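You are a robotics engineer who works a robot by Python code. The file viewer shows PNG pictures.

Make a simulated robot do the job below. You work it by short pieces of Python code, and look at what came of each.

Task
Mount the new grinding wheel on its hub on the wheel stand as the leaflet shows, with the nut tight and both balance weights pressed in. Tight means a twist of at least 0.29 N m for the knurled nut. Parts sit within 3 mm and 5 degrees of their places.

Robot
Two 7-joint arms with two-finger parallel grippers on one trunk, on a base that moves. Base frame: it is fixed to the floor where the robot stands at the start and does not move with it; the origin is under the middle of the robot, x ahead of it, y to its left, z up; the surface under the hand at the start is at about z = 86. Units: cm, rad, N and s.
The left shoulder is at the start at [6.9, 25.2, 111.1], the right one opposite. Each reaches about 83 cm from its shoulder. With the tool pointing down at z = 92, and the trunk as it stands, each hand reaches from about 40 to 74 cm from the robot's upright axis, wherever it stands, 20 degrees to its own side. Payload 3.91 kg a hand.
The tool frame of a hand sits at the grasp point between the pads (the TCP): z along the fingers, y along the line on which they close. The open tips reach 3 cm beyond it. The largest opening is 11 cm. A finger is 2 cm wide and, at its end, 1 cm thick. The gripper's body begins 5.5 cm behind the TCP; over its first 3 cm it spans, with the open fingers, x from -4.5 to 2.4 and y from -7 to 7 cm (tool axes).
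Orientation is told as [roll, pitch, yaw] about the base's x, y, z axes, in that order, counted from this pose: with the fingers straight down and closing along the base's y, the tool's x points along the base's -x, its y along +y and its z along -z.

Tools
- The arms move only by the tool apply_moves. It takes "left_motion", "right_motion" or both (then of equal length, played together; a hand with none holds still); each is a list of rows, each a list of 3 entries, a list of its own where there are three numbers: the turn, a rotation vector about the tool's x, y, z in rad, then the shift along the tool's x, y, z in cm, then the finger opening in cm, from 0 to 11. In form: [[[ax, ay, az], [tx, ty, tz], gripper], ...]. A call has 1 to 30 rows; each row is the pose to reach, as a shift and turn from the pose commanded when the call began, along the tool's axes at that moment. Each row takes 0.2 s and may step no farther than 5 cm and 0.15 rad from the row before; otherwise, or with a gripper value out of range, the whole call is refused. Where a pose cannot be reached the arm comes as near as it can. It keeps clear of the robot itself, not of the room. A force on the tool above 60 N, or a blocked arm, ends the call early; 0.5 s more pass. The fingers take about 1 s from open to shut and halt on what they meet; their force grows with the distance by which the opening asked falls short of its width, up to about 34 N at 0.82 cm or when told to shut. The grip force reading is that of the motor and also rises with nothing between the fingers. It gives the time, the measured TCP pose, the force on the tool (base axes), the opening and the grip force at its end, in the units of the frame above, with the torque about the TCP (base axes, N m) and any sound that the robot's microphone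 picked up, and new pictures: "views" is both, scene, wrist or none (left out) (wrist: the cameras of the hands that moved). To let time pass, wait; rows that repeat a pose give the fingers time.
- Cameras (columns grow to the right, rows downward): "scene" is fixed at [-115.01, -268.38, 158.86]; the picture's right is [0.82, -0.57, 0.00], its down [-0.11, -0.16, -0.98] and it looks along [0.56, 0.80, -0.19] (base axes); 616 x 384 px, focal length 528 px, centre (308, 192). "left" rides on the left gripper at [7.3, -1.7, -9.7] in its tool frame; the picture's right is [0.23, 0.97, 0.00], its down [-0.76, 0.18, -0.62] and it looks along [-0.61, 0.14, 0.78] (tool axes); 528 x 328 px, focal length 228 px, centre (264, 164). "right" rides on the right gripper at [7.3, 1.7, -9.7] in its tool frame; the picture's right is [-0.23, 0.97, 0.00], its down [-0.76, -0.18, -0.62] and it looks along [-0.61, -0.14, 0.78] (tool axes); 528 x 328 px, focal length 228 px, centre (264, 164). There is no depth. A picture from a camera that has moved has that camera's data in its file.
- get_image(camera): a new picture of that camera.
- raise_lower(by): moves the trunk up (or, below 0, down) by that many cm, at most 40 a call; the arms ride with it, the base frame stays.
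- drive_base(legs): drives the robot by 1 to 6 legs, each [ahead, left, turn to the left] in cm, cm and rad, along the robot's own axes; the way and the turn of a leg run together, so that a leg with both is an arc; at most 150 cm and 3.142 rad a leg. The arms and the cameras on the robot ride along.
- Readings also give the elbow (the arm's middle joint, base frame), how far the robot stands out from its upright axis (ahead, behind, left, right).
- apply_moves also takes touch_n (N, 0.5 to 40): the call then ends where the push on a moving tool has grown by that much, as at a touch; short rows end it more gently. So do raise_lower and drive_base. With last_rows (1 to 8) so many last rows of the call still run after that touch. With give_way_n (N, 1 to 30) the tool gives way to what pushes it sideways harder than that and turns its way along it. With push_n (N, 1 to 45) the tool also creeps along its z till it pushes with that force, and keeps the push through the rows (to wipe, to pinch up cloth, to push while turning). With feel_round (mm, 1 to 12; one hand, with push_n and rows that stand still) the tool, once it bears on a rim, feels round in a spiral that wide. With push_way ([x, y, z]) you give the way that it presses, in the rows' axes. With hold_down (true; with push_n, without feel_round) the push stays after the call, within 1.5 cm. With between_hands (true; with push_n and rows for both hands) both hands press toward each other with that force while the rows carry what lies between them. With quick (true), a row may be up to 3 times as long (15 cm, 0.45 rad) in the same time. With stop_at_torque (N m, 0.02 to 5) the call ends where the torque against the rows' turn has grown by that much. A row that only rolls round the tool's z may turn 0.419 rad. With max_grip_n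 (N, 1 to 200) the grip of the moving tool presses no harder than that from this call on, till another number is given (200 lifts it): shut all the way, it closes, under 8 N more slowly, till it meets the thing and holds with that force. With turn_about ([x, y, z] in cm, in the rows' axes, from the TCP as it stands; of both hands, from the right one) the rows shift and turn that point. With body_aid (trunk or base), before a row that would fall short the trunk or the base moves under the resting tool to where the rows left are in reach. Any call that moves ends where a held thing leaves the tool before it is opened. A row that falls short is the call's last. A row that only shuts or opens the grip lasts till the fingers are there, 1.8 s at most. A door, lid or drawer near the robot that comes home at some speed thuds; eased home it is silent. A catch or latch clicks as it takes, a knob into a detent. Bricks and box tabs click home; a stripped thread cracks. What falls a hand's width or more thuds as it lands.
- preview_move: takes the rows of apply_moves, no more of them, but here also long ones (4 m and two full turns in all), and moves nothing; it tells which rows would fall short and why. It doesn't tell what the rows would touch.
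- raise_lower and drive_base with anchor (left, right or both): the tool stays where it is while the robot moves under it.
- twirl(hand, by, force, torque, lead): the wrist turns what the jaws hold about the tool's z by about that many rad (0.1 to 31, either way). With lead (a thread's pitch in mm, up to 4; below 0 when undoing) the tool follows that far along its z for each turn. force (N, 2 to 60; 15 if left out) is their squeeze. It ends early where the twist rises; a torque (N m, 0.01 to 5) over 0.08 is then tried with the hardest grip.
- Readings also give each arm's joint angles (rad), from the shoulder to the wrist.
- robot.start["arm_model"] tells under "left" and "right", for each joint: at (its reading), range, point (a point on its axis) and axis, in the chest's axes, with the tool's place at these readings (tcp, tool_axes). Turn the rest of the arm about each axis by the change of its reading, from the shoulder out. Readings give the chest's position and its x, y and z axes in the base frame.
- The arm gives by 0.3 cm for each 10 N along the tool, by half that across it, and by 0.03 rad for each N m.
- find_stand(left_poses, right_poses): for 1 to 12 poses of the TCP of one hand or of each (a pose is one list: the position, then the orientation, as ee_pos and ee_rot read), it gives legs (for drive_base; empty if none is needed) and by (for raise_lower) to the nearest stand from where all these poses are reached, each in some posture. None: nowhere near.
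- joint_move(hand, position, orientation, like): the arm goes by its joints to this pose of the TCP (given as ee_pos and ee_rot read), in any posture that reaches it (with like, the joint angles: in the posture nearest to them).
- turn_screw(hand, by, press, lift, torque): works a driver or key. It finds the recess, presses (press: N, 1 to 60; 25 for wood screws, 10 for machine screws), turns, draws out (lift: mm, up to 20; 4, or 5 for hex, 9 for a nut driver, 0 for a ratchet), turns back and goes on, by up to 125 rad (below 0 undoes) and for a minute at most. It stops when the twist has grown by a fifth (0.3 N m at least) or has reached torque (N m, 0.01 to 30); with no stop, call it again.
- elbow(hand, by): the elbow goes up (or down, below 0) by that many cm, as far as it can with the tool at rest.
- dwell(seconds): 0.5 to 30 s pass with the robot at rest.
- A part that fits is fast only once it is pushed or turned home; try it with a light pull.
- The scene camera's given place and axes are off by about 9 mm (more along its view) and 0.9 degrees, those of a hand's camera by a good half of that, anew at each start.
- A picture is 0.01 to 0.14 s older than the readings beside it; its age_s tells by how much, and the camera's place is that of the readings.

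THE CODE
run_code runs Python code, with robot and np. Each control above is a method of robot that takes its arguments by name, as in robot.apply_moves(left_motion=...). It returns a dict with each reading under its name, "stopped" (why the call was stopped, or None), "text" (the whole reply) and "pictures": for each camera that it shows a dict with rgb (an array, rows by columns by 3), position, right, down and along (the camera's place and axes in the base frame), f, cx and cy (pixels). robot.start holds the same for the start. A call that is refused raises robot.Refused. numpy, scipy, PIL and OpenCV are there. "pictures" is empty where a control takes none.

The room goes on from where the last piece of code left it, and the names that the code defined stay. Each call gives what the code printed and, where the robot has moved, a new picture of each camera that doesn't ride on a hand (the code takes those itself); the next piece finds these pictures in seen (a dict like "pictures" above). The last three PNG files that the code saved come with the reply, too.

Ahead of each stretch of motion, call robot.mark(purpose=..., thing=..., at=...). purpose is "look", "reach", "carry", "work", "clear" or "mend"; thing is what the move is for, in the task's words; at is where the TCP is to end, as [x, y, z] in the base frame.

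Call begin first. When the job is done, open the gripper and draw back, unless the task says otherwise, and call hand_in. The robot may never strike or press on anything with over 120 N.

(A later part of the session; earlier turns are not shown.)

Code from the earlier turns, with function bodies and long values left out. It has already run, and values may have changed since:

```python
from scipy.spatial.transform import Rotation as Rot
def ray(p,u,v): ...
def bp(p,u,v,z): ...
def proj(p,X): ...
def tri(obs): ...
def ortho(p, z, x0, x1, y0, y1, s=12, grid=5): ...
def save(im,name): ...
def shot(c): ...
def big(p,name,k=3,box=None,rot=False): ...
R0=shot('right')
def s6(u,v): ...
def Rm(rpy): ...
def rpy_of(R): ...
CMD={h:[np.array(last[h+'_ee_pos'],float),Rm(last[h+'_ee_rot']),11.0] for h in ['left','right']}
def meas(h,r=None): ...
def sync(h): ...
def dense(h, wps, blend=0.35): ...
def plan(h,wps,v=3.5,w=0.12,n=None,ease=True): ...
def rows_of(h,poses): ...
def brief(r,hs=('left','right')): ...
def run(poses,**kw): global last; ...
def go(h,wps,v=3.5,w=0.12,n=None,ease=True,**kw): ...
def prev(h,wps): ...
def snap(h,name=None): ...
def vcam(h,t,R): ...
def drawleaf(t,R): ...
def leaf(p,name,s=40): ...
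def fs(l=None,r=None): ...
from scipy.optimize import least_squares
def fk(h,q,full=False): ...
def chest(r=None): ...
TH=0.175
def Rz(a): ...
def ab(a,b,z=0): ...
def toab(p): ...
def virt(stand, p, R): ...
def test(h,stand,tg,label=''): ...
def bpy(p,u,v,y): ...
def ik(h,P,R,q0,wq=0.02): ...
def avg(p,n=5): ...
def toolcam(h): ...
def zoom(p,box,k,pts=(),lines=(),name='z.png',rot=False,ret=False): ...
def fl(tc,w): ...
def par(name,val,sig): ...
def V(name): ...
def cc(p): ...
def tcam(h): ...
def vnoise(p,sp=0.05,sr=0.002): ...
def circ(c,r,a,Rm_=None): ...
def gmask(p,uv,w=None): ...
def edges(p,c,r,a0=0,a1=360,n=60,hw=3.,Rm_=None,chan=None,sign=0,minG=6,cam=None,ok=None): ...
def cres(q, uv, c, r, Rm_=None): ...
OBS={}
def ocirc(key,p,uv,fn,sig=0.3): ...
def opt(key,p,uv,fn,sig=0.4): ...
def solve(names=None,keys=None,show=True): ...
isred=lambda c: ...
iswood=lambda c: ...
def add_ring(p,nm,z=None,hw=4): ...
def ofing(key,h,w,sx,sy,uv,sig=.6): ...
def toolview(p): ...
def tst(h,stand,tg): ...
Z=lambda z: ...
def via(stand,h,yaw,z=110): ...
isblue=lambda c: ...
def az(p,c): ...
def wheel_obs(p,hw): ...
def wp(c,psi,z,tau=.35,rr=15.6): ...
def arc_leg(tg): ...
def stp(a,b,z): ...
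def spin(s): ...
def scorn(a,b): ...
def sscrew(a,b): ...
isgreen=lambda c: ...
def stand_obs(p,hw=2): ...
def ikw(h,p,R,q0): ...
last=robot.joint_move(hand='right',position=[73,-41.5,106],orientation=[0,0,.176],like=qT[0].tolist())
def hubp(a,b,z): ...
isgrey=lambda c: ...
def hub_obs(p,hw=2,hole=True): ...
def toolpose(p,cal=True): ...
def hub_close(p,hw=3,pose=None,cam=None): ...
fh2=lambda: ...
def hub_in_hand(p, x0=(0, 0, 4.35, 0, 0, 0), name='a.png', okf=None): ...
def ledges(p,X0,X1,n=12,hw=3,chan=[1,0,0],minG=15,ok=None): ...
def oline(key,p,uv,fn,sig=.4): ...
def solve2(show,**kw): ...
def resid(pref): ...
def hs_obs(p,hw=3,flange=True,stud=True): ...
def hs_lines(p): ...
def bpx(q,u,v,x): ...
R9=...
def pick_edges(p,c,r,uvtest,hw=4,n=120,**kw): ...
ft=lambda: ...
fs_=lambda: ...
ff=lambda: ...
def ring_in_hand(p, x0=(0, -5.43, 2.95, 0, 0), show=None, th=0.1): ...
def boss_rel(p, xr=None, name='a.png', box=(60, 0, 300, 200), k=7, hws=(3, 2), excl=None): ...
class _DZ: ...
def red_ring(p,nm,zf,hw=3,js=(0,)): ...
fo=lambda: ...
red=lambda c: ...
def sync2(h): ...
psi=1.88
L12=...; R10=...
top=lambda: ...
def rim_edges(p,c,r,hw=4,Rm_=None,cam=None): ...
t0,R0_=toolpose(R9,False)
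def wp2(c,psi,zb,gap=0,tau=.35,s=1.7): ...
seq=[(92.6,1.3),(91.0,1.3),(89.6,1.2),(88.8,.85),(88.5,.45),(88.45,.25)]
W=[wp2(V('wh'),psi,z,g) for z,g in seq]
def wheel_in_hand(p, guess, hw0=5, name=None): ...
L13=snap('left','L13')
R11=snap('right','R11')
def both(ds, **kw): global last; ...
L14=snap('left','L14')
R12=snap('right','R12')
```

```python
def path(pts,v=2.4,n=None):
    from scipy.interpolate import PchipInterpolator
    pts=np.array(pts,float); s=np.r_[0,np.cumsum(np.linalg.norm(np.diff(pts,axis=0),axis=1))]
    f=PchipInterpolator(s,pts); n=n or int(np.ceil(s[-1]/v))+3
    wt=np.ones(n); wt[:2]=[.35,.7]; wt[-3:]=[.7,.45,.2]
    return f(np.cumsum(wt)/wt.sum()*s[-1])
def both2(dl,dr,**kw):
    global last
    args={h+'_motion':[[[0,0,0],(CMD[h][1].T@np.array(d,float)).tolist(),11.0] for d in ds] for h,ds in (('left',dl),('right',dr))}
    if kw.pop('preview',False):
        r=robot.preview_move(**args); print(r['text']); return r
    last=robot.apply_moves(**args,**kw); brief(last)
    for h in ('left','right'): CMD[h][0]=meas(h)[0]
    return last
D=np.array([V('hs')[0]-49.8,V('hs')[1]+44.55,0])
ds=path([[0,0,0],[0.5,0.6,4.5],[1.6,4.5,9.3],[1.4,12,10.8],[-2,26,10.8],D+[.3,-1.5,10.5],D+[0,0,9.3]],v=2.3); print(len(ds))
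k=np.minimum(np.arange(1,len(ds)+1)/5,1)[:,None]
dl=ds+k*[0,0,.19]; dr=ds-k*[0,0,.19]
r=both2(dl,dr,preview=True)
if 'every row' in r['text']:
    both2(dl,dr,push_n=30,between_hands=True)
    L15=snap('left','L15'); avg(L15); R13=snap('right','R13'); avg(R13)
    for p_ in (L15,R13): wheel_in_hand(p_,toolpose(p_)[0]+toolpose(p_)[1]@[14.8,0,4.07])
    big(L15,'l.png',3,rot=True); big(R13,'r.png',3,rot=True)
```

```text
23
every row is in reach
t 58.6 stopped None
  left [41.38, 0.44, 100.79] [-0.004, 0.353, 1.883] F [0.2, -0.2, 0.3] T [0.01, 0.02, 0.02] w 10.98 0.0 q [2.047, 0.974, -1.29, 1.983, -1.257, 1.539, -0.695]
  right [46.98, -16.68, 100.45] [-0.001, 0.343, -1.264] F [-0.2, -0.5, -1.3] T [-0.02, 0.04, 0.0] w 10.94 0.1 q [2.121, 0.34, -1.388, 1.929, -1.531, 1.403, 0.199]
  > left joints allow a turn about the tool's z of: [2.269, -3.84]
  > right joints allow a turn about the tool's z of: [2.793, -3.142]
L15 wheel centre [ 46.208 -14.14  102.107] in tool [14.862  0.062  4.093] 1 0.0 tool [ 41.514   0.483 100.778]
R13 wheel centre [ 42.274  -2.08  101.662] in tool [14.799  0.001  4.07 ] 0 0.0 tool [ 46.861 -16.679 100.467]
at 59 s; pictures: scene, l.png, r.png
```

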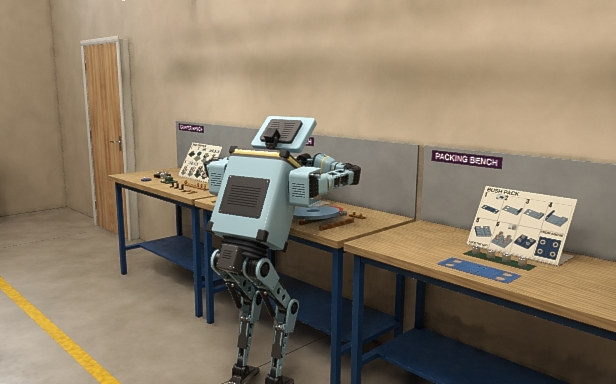

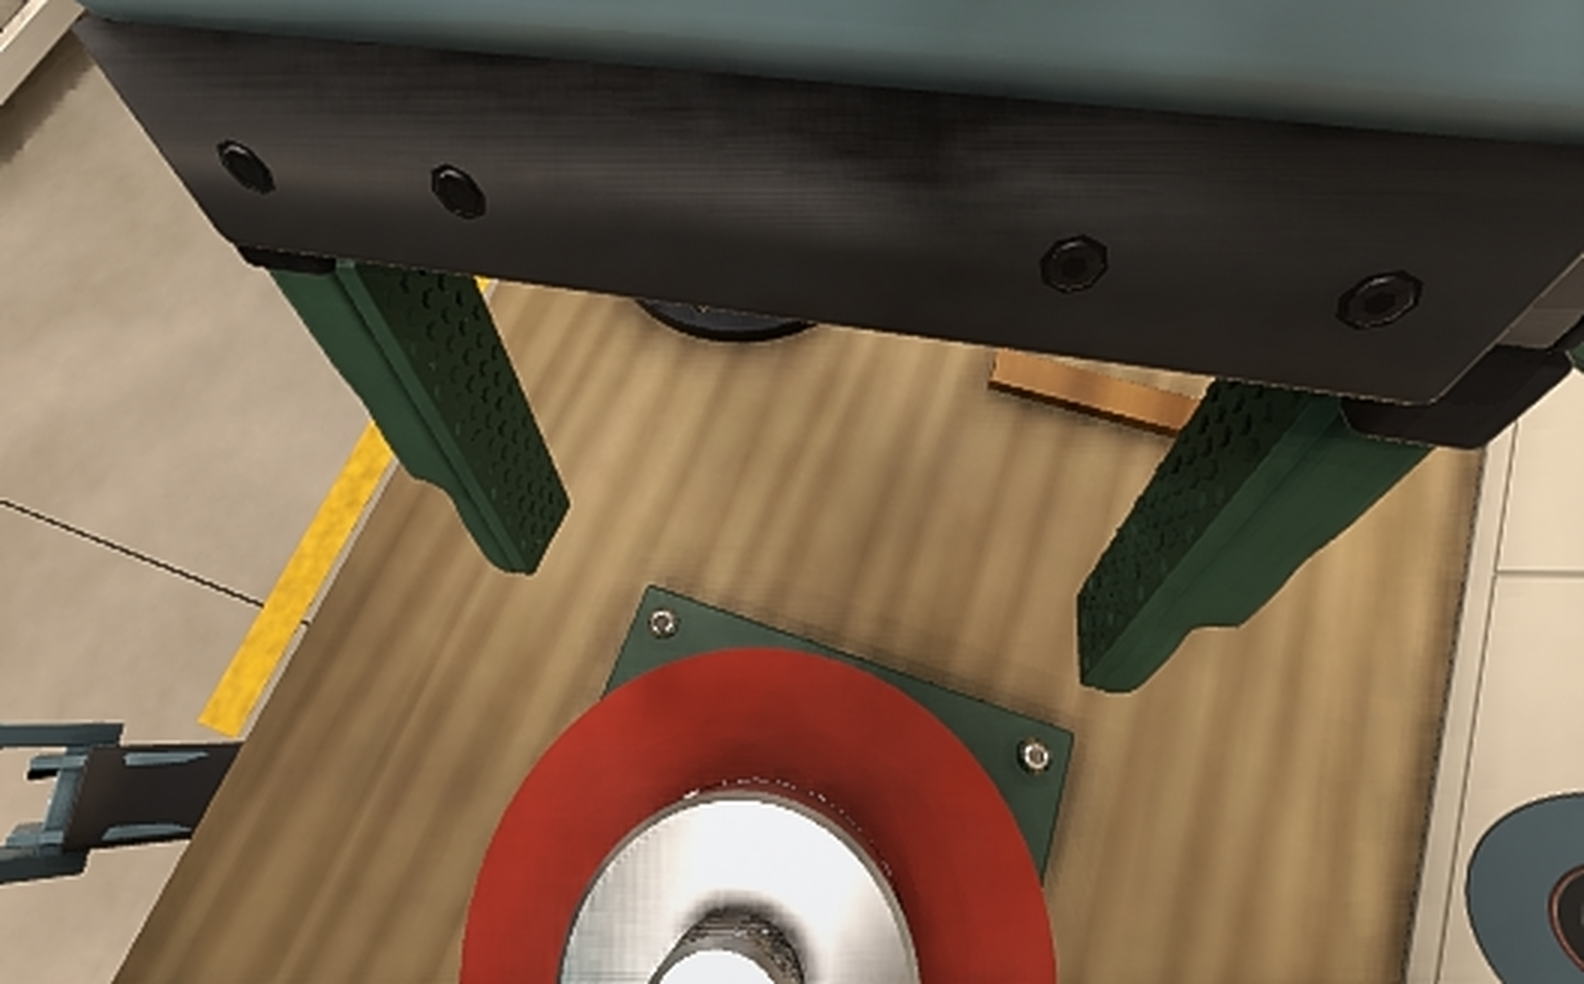

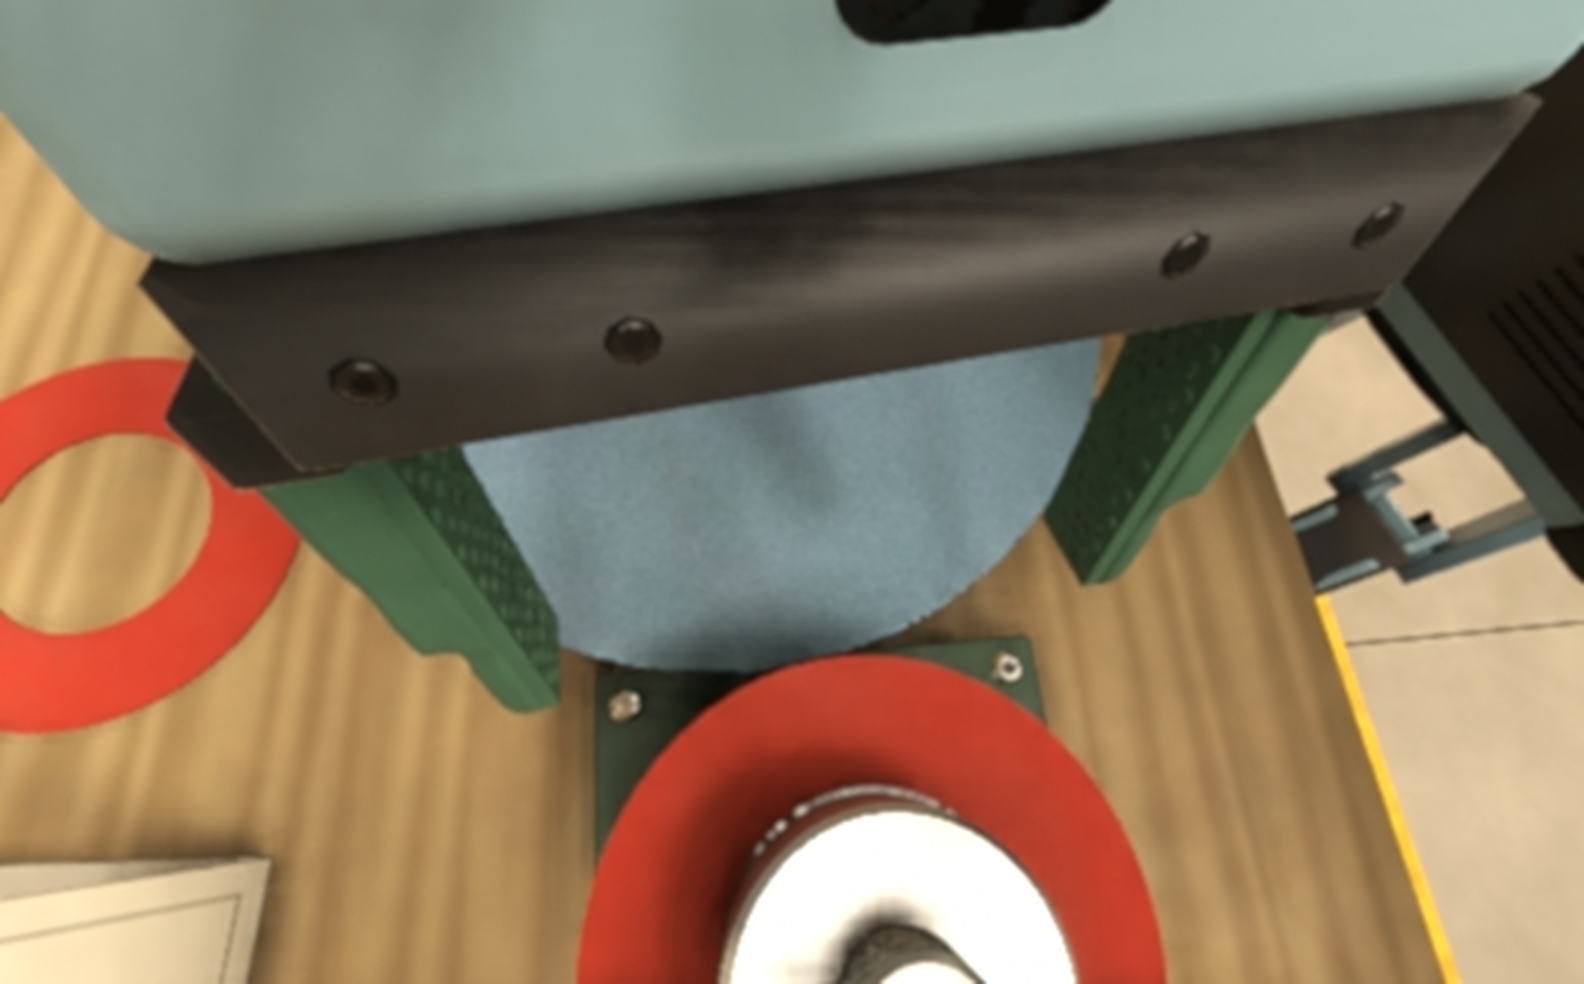

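```python
print(last['text'])
S3=shot('scene'); S3['rgb']=np.mean([shot('scene')['rgb'].astype(float) for _ in range(8)],0).round().astype(np.uint8)
zoom(S3,(270,150,390,250),12,name='a.png')
save(ortho(cc(R13),88,20,80,-60,5,20,2),'b.png')
```

```text
t: 58.6
left_ee_pos: [41.38, 0.44, 100.79]
left_ee_rot: [-0.004, 0.353, 1.883]
left_wrist_force: [0.2, -0.2, 0.3]
left_wrist_torque: [0.01, 0.02, 0.02]
left_grip_width: 10.98
left_grip_force: 0.0
left_joint angles: [2.047, 0.974, -1.29, 1.983, -1.257, 1.539, -0.695]
left_elbow: [12.26, 19.57, 111.27]
right_ee_pos: [46.98, -16.68, 100.45]
right_ee_rot: [-0.001, 0.343, -1.264]
right_wrist_force: [-0.2, -0.5, -1.3]
right_wrist_torque: [-0.02, 0.04, 0.0]
right_grip_width: 10.94
right_grip_force: 0.1
right_joint angles: [2.121, 0.34, -1.388, 1.929, -1.531, 1.403, 0.199]
right_elbow: [61.03, -50.62, 112.49]
left joints allow a turn about the tool's z of: [2.269, -3.84]
right joints allow a turn about the tool's z of: [2.793, -3.142]
trunk travel left (down, up): [-37.5, 14.0]
robot x, y, heading: [10.94, -38.86, 0.472]
stands out: [52.7, 30.0, 58.4, 39.5]
chest position: [15.19, -36.49, 111.8]
chest axes: [[0.7771, 0.3996, -0.4862], [-0.4573, 0.8893, -0.0002], [0.4323, 0.2225, 0.8738]]
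at 59 s; pictures: a.png, b.png
```

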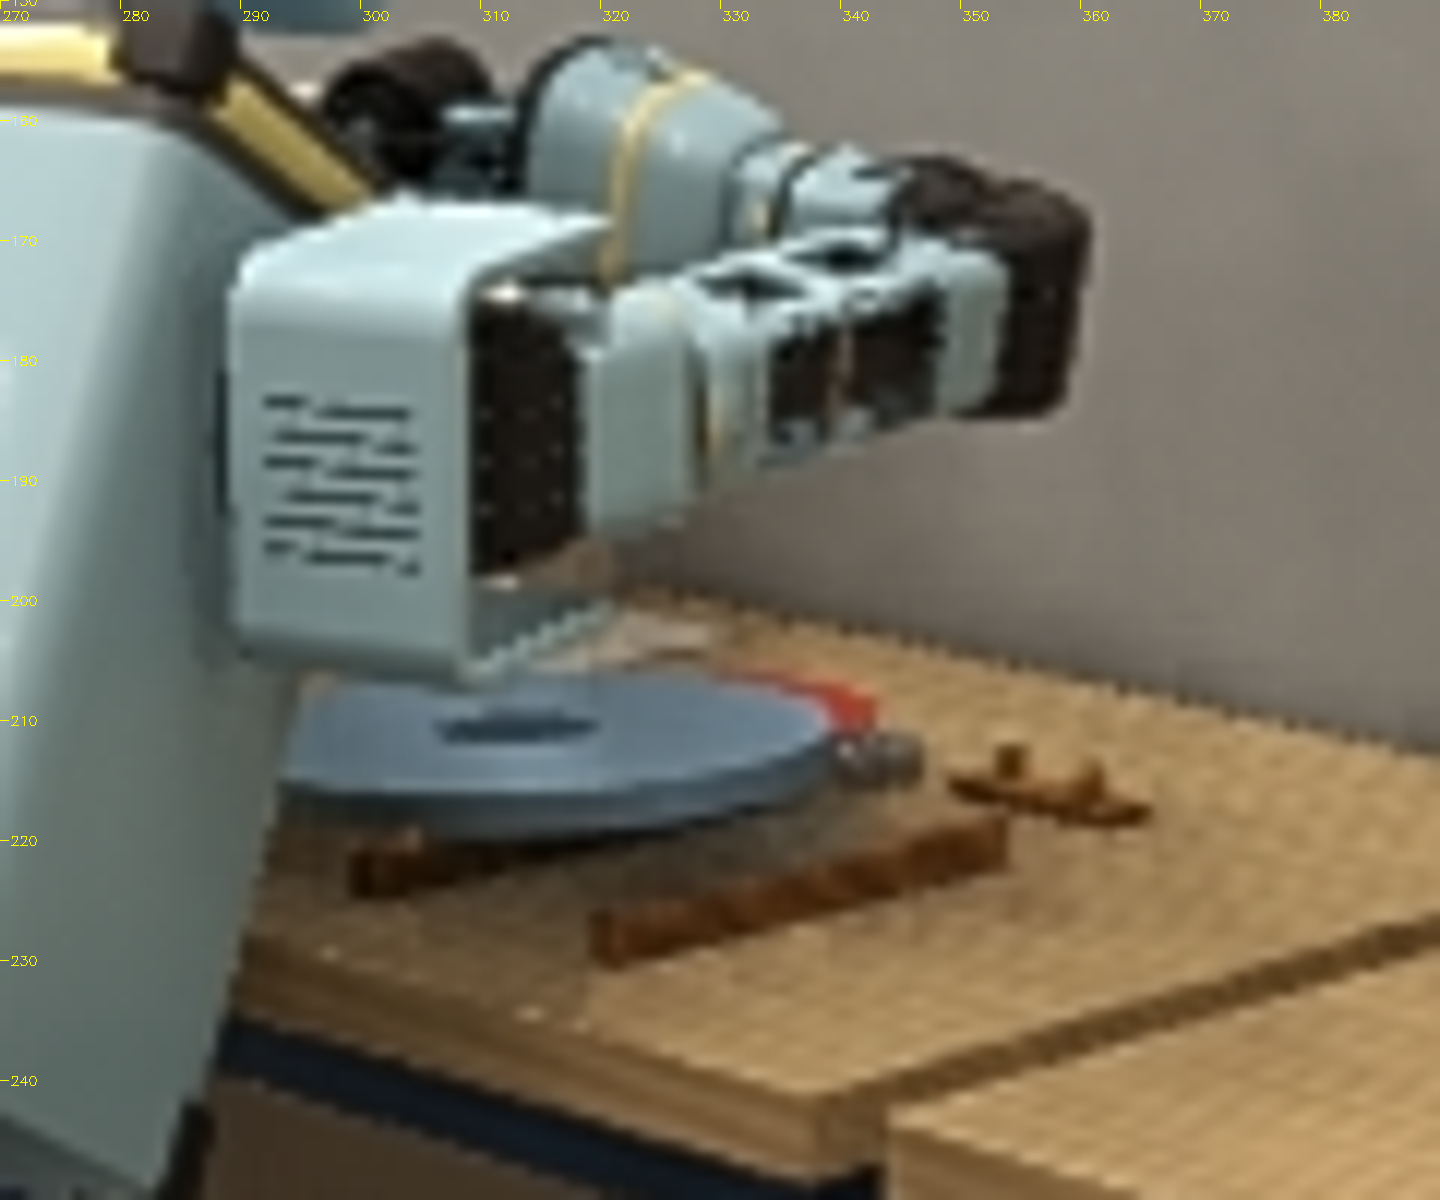

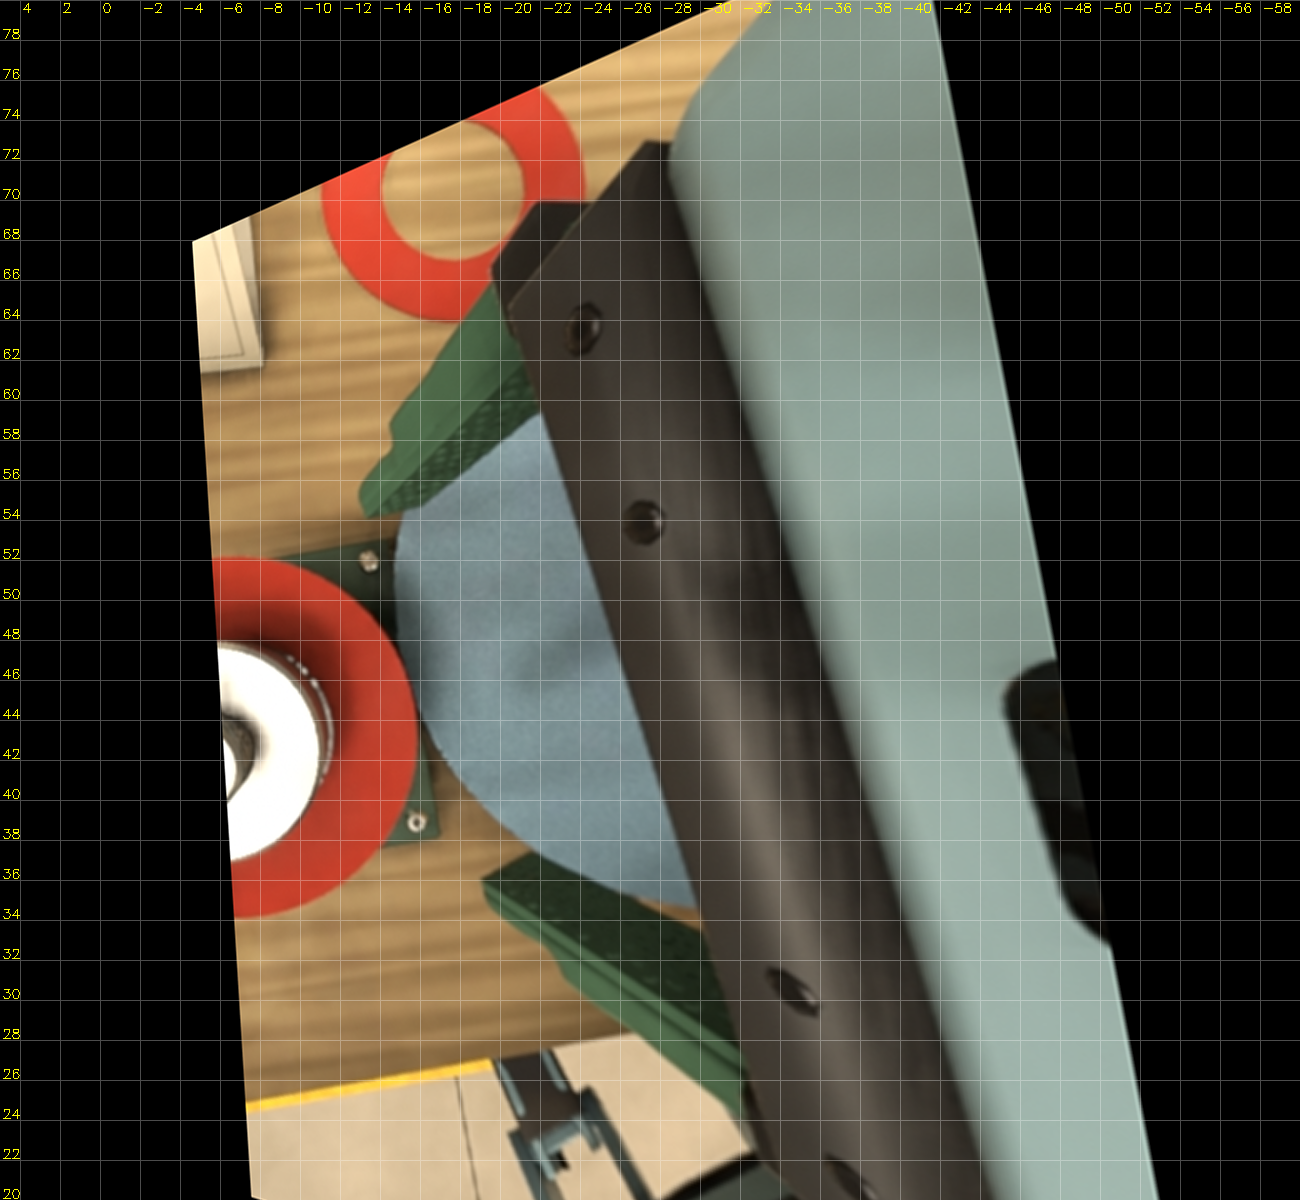

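```python
q=cc(R13)
def wheel_tilted(views,x0):
    x=np.array(x0,float); M=lambda x: Rz(TH)@Rot.from_rotvec([x[3],x[4],0]).as_matrix()@Rz(-TH)
    for hw in (12,6,3,2):
        E=[(cc(p),rim_edges(p,x[:3],15.0,hw=hw,Rm_=M(x)),edges(p,x[:3],3.8,n=40,hw=min(hw,5),Rm_=M(x),chan=[0,0,1],sign=1,minG=12,ok=lambda a,b: b[2]>b[0]*1.05)) for p in views]
        f=lambda x: np.concatenate([cres(q_,u_,x[:3],15.0,M(x)) for q_,u_,_ in E if len(u_)]+[cres(q_,u_,x[:3],3.8,M(x)) for q_,_,u_ in E if len(u_)]+[(x[2:]-x0[2:])/[.1,.01,.005]])
        s=least_squares(f,x,loss='soft_l1',f_scale=.3); x=s.x
    print('wheel top centre',x,[(len(a),len(b)) for _,a,b in E],np.sqrt(np.mean(s.fun**2)).round(2),'bench coords',toab(x[:3])); return x,M(x)
xw,Mw=wheel_tilted([R13],[50,-29.6,89.85,-.064,0])
print('old wheel',toab([*V('wh'),0]),'hub',toab([*V('hs'),0]),'batten end',toab(bp(cc(R0),259,67,88.4)))
def ikv(st,h,p,R,q0):
    p,R=virt(st,p,R); return ikw(h,p,R,q0)[0].round(2)
for a0,b0,hd in [(-2,-34,.175),(-1,-35,.2),(-3,-35,.2)]:
    st=[*ab(a0,b0)[:2],hd]; print('STAND',np.round(st,2))
    qr=np.array([2.1,1.0,-1.57,2.0,-1.5,1.3,-.6]); ql=np.array([2.1,.3,-1.57,2,-1.5,1.3,-.1])
    for c,z in ((ab(41.5,-51.5),88.45),(ab(41.5,-51.5),100),(V('hs'),100),(V('hs'),93)):
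        w_=wp2(c,1.745,z); print('  L',ikv(st,'left',*w_[0],ql),' R',ikv(st,'right',*w_[1],qr))
    for nm,h,p,yaw in (('blotter','left',ab(62.9,-30.5,89),1.745),('weight','right',[73.4,-45,90],-1),('nut','right',[69.7,-32.7,90],-1),('flange','left',[29,15.4,90],2)):
        p_,R_=virt(st,p,Rm([0,0,yaw])); print('  ',nm,ikw(h,p_,R_,[2.1,.3,-1.57,1.,-1.5,1.5,-1.2])[:3])
```

```text
wheel top centre [ 50.513 -29.574  89.85   -0.065   0.   ] [(30, 0)] 0.2 bench coords [ 44.593 -37.917  89.85 ]
old wheel [ 41.212 -52.647   0.   ] hub [ 42.215 -15.626   0.   ] batten end [ 28.081 -44.812  88.4  ]
STAND [  3.95 -33.83   0.18]
  L [ 2.02  0.38 -1.6   1.88 -1.62  1.18 -0.07]  R [ 2.02  1.32 -1.6   2.   -1.34  1.28 -0.94]
  L [ 2.2   0.37 -1.45  1.85 -1.4   1.34 -0.07]  R [ 2.2   1.3  -1.46  1.97 -1.18  1.54 -0.86]
  L [ 2.16  1.28 -1.42  1.93 -1.19  1.56 -0.88]  R [ 2.23  0.36 -1.5   1.82 -1.37  1.31 -0.09]
  L [ 2.07  1.3  -1.52  1.96 -1.28  1.4  -0.93]  R [ 2.1   0.36 -1.56  1.86 -1.52  1.24 -0.08]
   blotter (array([ 2.051, -0.038, -1.631,  0.675, -1.543,  1.512, -0.862]), np.float64(0.0), np.float64(0.0))
   weight (array([ 2.071,  0.42 , -1.625,  0.938, -1.542,  1.521, -1.446]), np.float64(0.0), np.float64(0.0))
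   nut (array([ 2.071,  0.193, -1.626,  0.913, -1.541,  1.521, -1.244]), np.float64(0.0), np.float64(0.0))
   flange (array([ 2.053,  1.669, -1.61 ,  2.265, -1.611,  1.519, -0.723]), np.float64(0.0), np.float64(0.0))
STAND [  5.11 -34.64   0.2 ]
  L [ 2.02  0.38 -1.61  1.91 -1.62  1.19 -0.07]  R [ 2.02  1.37 -1.61  2.07 -1.36  1.26 -0.89]
  L [ 2.2   0.37 -1.45  1.88 -1.39  1.34 -0.07]  R [ 2.21  1.35 -1.46  2.04 -1.18  1.54 -0.81]
  L [ 2.16  1.28 -1.41  1.93 -1.18  1.57 -0.9 ]  R [ 2.24  0.37 -1.5   1.86 -1.38  1.3  -0.03]
  L [ 2.06  1.3  -1.52  1.96 -1.27  1.4  -0.95]  R [ 2.1   0.37 -1.56  1.9  -1.54  1.23 -0.02]
   blotter (array([ 2.053, -0.016, -1.632,  0.75 , -1.544,  1.51 , -0.833]), np.float64(0.0), np.float64(0.0))
   weight (array([ 2.075,  0.489, -1.627,  1.063, -1.545,  1.518, -1.365]), np.float64(0.0), np.float64(0.0))
   nut (array([ 2.074,  0.251, -1.628,  1.024, -1.544,  1.519, -1.166]), np.float64(0.0), np.float64(0.0))
   flange (array([ 2.053,  1.669, -1.61 ,  2.258, -1.61 ,  1.519, -0.754]), np.float64(0.0), np.float64(0.0))
STAND [  3.14 -34.99   0.2 ]
  L [ 2.02  0.37 -1.6   1.84 -1.59  1.19 -0.14]  R [ 2.02  1.32 -1.6   2.   -1.35  1.27 -0.92]
  L [ 2.19  0.36 -1.45  1.81 -1.38  1.35 -0.13]  R [ 2.2   1.3  -1.46  1.97 -1.18  1.54 -0.84]
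  L [ 2.15  1.23 -1.41  1.86 -1.2   1.58 -0.92]  R [ 2.23  0.36 -1.5   1.79 -1.37  1.31 -0.1 ]
  L [ 2.06  1.25 -1.5   1.89 -1.28  1.42 -0.98]  R [ 2.1   0.36 -1.56  1.82 -1.52  1.24 -0.08]
   blotter (array([ 2.044, -0.139, -1.626,  0.472, -1.541,  1.518, -0.989]), np.float64(0.0), np.float64(0.0))
   weight (array([ 2.071,  0.414, -1.624,  0.902, -1.541,  1.522, -1.451]), np.float64(0.0), np.float64(0.0))
   nut (array([ 2.07 ,  0.182, -1.626,  0.861, -1.54 ,  1.523, -1.26 ]), np.float64(0.0), np.float64(0.0))
   flange (array([ 2.056,  1.609, -1.611,  2.199, -1.607,  1.52 , -0.754]), np.float64(0.0), np.float64(0.0))
at 59 s; pictures: none, as the robot has not moved
```

```python
sync2('left'); sync2('right')
STB=[*ab(-2,-34.5)[:2],0.19]
dirp=ab(41.5,-51)-xw[:3]*[1,1,0]; dist=np.linalg.norm(dirp); dirp/=dist; yawp=np.arctan2(dirp[1],dirp[0]); print(dist,yawp)
yawh=-1.55
RHK=Rm([0,-0.25,yawh])
bore=xw[:3].copy()
tcp0=np.array([bore[0],bore[1],90.0])-RHK@[0,0,3.1]; print(tcp0)
pr_,Rr_=virt(STB,tcp0+[0,0,7.5],RHK); print(pr_,rpy_of(Rr_))
pl_,Rl_=CMD['left'][0]+[-1,1,4],CMD['left'][1]
pr=plan('right',[(pr_+[-3,2,1.5],Rm([0,0.05,-1.26]),5),(pr_,Rr_,0)],v=3); pl=plan('left',[(pl_,Rl_,11)],n=len(pr))
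r=robot.preview_move(left_motion=rows_of('left',pl),right_motion=rows_of('right',pr)); print(r['text'])
if 'every row' in r['text']:
    robot.mark(purpose='mend',thing='grinding wheel',at=tcp0.tolist())
    run({'left':pl,'right':pr},max_grip_n=10)
    leg=arc_leg(STB); print(leg)
    last=robot.drive_base(legs=[leg]); brief(last); print(last['robot x, y, heading'])
    sync2('left'); sync2('right')
    R14=snap('right','R14'); avg(R14); big(R14,'r.png',3,rot=True)
    L16=snap('left','L16'); avg(L16); big(L16,'l.png',2,rot=True)
    xw,Mw=wheel_tilted([R14,R13],xw*[1,1,0,0,0]+[0,0,89.85,-.064,0])
```

```text
13.443932334458289 -1.6279185211822944
[ 50.497 -28.807  93.004]
[ 54.03  -20.635 100.504] [ 0.    -0.25  -1.268]
every row is in reach
t 60.5 stopped None
  left [40.51, 1.42, 104.91] [-0.004, 0.351, 1.883] F [0.1, -0.2, -0.2] T [0.0, 0.0, 0.04] w 10.98 0.2 q [2.105, 0.986, -1.241, 1.958, -1.187, 1.621, -0.691]
  right [54.02, -20.64, 100.54] [0.002, -0.251, -1.268] F [-0.1, 0.4, 0.2] T [0.01, 0.0, 0.0] w 8.55 0.0 q [2.36, 0.19, -1.681, 1.592, -1.3, 1.766, -0.023]
  > left joints allow a turn about the tool's z of: [2.269, -3.84]
  > right joints allow a turn about the tool's z of: [3.316, -2.967]
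[-5.069776528283222, 6.557361076134929, -0.282]
t 62.5 stopped None
  left [43.6, -4.16, 104.78] [-0.002, 0.351, 1.598] F [0.2, 0.4, -0.8] T [-0.02, 0.0, 0.01] w 10.98 0.0 q [2.105, 0.986, -1.241, 1.958, -1.187, 1.621, -0.693]
  right [50.53, -29.08, 100.44] [0.002, -0.251, -1.548] F [0.4, 0.2, 0.7] T [0.01, 0.0, -0.03] w 5.56 0.0 q [2.358, 0.194, -1.677, 1.595, -1.304, 1.763, -0.021]
[3.93, -34.5, 0.193]
wheel top centre [ 50.507 -29.649  89.948  -0.07    0.001] [(116, 40), (29, 0)] 0.42 bench coords [ 44.573 -37.99   89.948]
at 64 s; pictures: scene, r.png, l.png
```

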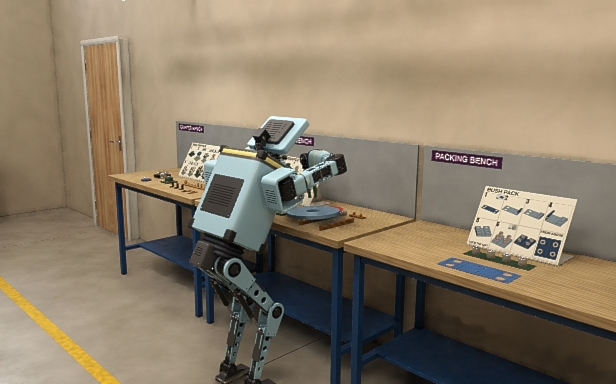

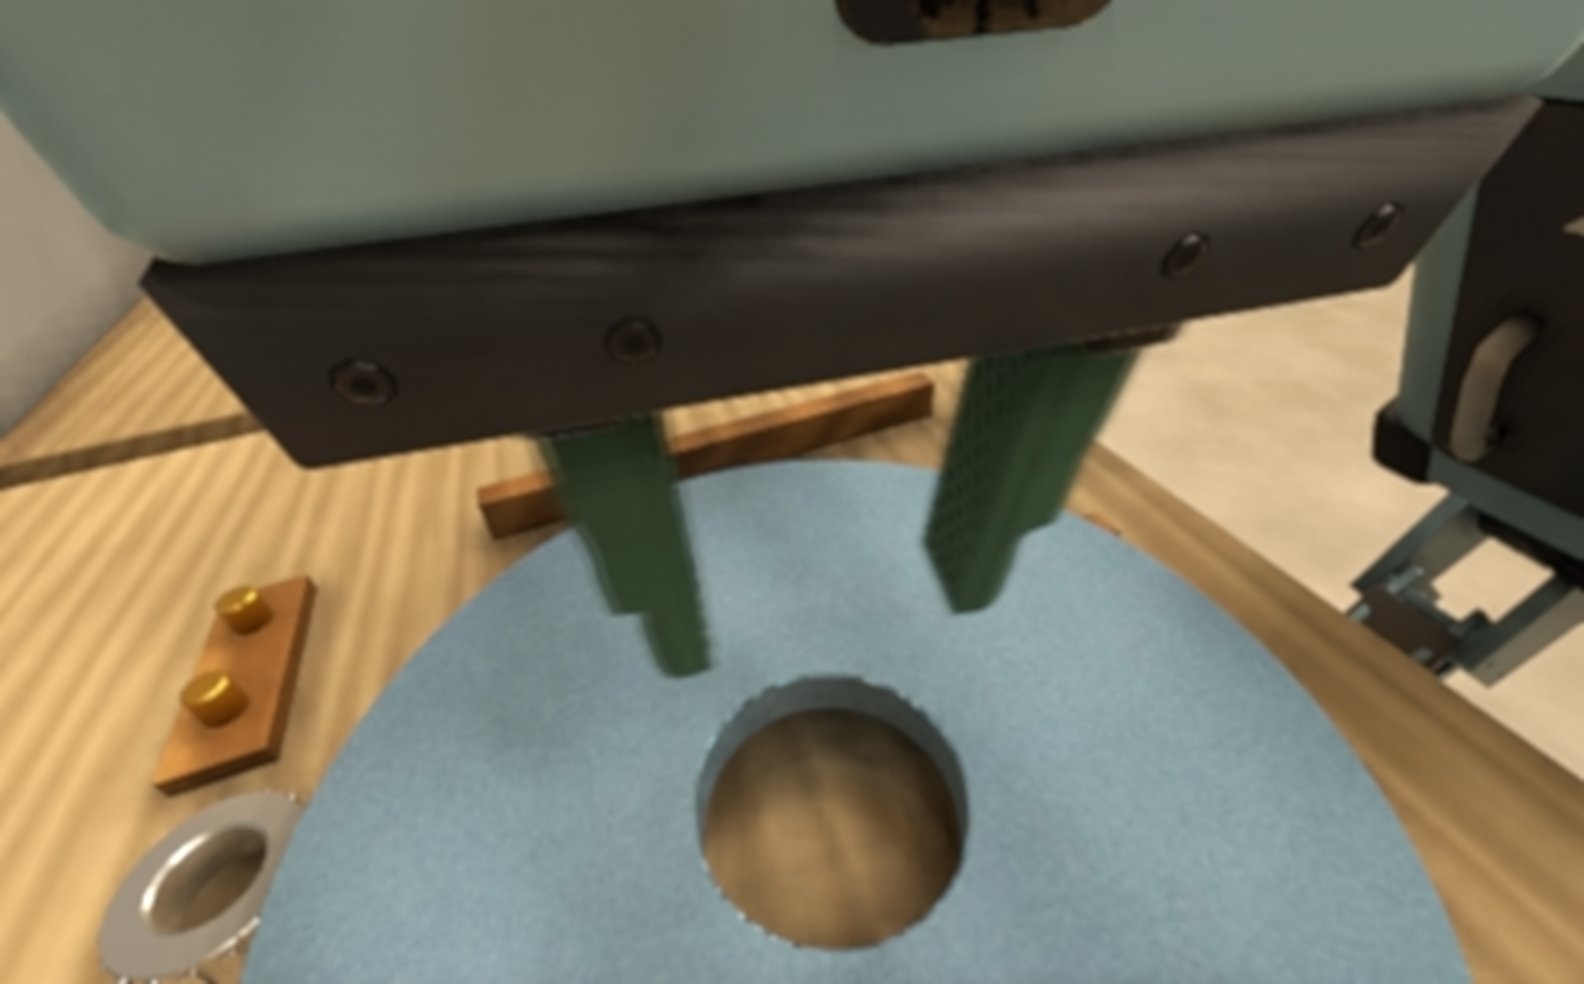

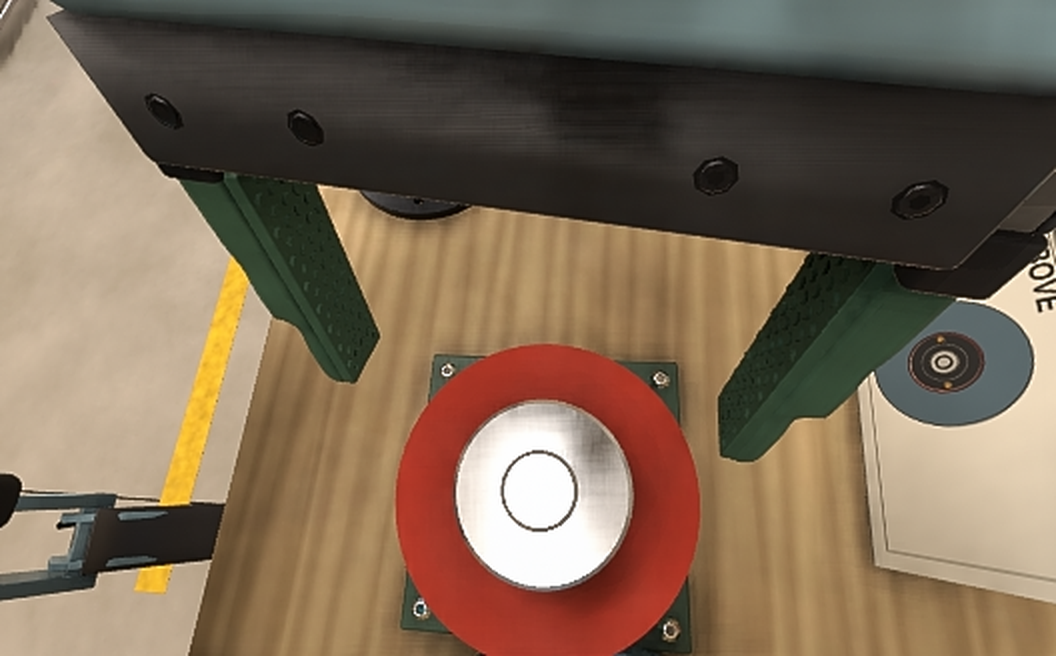

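```python
bore=xw[:3]*[1,1,0]; dirp=ab(41.5,-51)-bore; dist=np.linalg.norm(dirp); dirp/=dist
lead=RHK@np.array([-1,0,3.1])
def hk(s,z): return (bore+dirp*s+[0,0,z]-lead,RHK,0.2)
p0=CMD['right'][0]; print(p0+lead)
ps=[hk(1.2,97.2),hk(1.5,96.2),hk(1.8,95),hk(2.0,93.6),hk(2.2,92.2)]
run({'right':ps},max_grip_n=200)
if last['right_grip_width']<1:
    run({'right':[hk(2.3,90.8),hk(2.4,89.7),hk(2.6,89.15)]})
    R15=snap('right','R15'); big(R15,'r.png',3,rot=True); t,R=toolpose(R15); print(t+R@[-1,0,3.1],hk(2.6,89.15)[0]+lead)
```

```text
[ 50.499 -30.769  97.726]
t 67.0 stopped None
  right [50.49, -30.03, 95.05] [0.002, -0.251, -1.551] F [-0.2, -0.8, 0.0] T [0.01, -0.01, -0.01] w 0.01 25.8 q [2.272, 0.222, -1.735, 1.653, -1.389, 1.686, 0.003]
  > right joints allow a turn about the tool's z of: [3.316, -2.967]
t 67.9 stopped None
  right [50.3, -30.55, 91.94] [0.002, -0.25, -1.549] F [-0.3, -0.2, -0.5] T [-0.01, 0.01, 0.0] w 0.01 25.3 q [2.227, 0.23, -1.766, 1.676, -1.438, 1.646, 0.019]
  > right joints allow a turn about the tool's z of: [3.316, -2.967]
[ 50.391 -32.085  89.191] [ 50.359 -32.245  89.15 ]
at 68 s; pictures: scene, r.png
```

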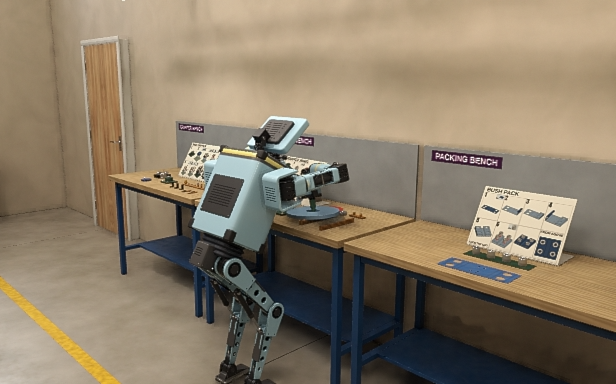

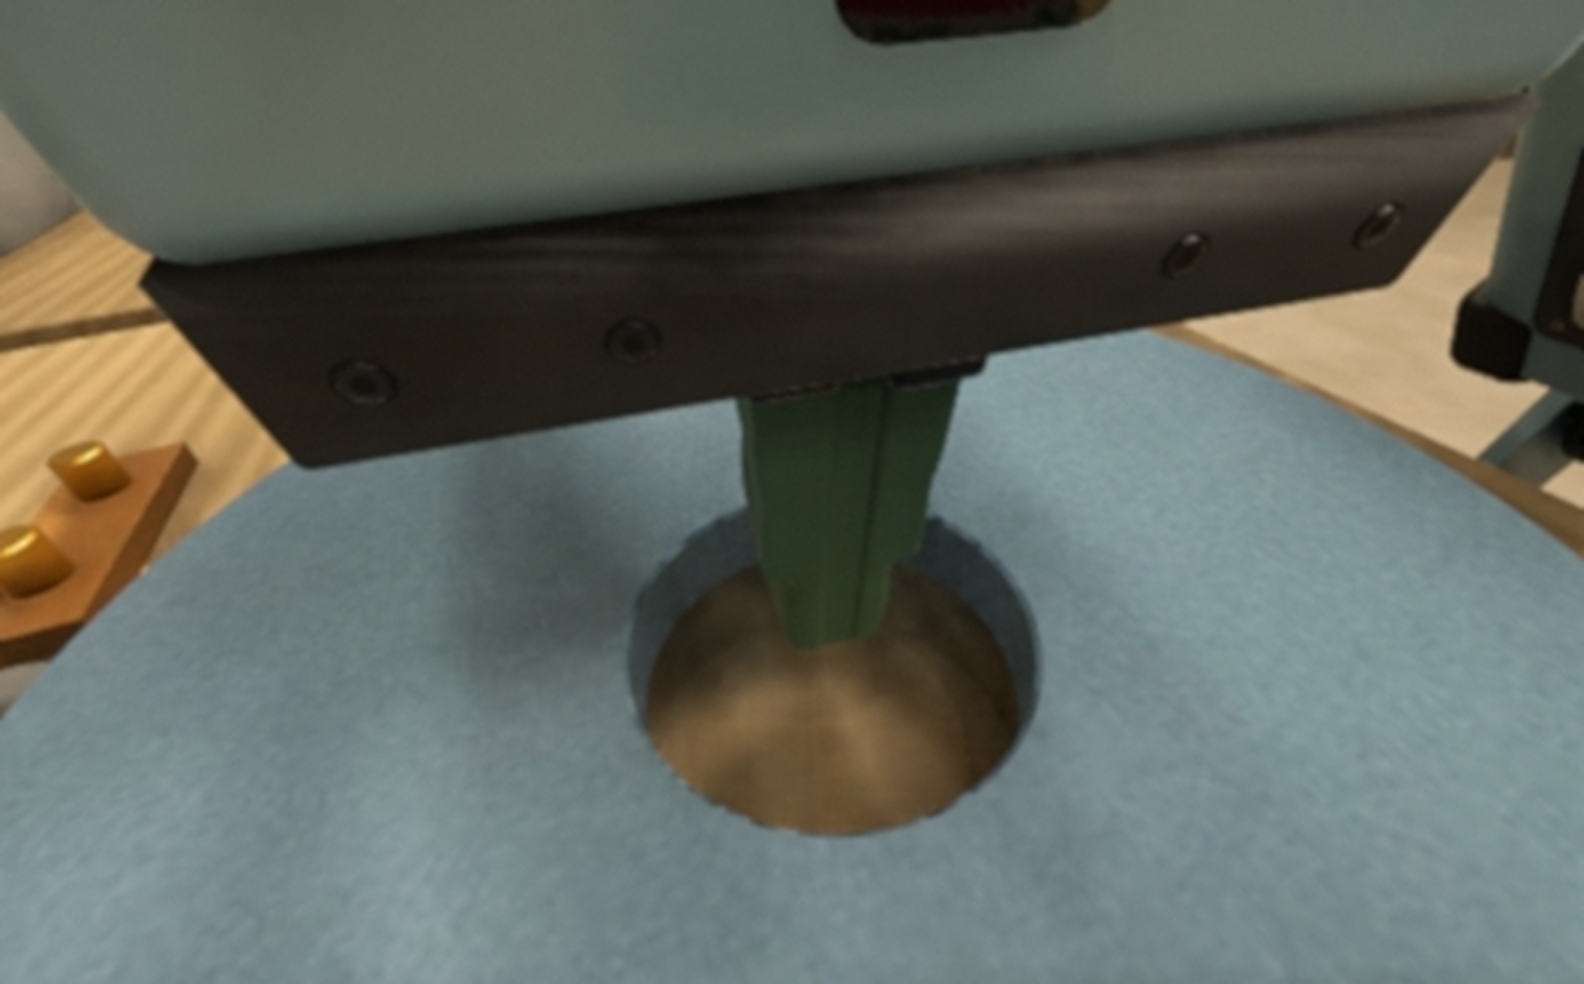

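```python
zprof=lambda d: np.interp(d,[0,2.4,5.8,7.6,8.6,10.4,14],[89.15,89.3,89.75,90.1,90.1,89.35,89.2])
dd=[-0.5,0,0.5,1.1,1.8,2.6,3.5,4.4,5.3,6.3,7.3,8.2,9.0,9.7,10.4,11.2,12.0,12.7,13.2,13.5]
ps=[hk(3.68+d,zprof(d-.3)) for d in dd]
robot.mark(purpose='mend',thing='grinding wheel',at=ps[-1][0].tolist())
run({'right':ps}); 
R16=snap('right','R16'); avg(R16,3); big(R16,'r.png',3,rot=True); t,R=toolpose(R16); print(t+R@[-1,0,3.1])
c0=t+R@[-1,0,3.1]-dirp*3.68
xw2,Mw2=wheel_tilted([R16],[c0[0],c0[1],90.38,0,0])
zoom(shot('scene'),(270,150,390,250),10,name='a.png')
```

```text
t 72.4 stopped None
  right [49.57, -44.63, 92.41] [0.007, -0.228, -1.552] F [0.0, 14.9, 10.0] T [0.26, 0.05, -0.09] w 0.01 25.9 q [2.26, 0.67, -1.806, 2.053, -1.51, 1.625, -0.04]
  > right joints allow a turn about the tool's z of: [2.967, -2.967]
[ 49.672 -46.073  89.57 ]
wheel top centre [ 49.66  -42.244  90.398  -0.004   0.   ] [(46, 31)] 0.7 bench coords [ 41.546 -50.245  90.398]
at 72 s; pictures: scene, r.png, a.png
```

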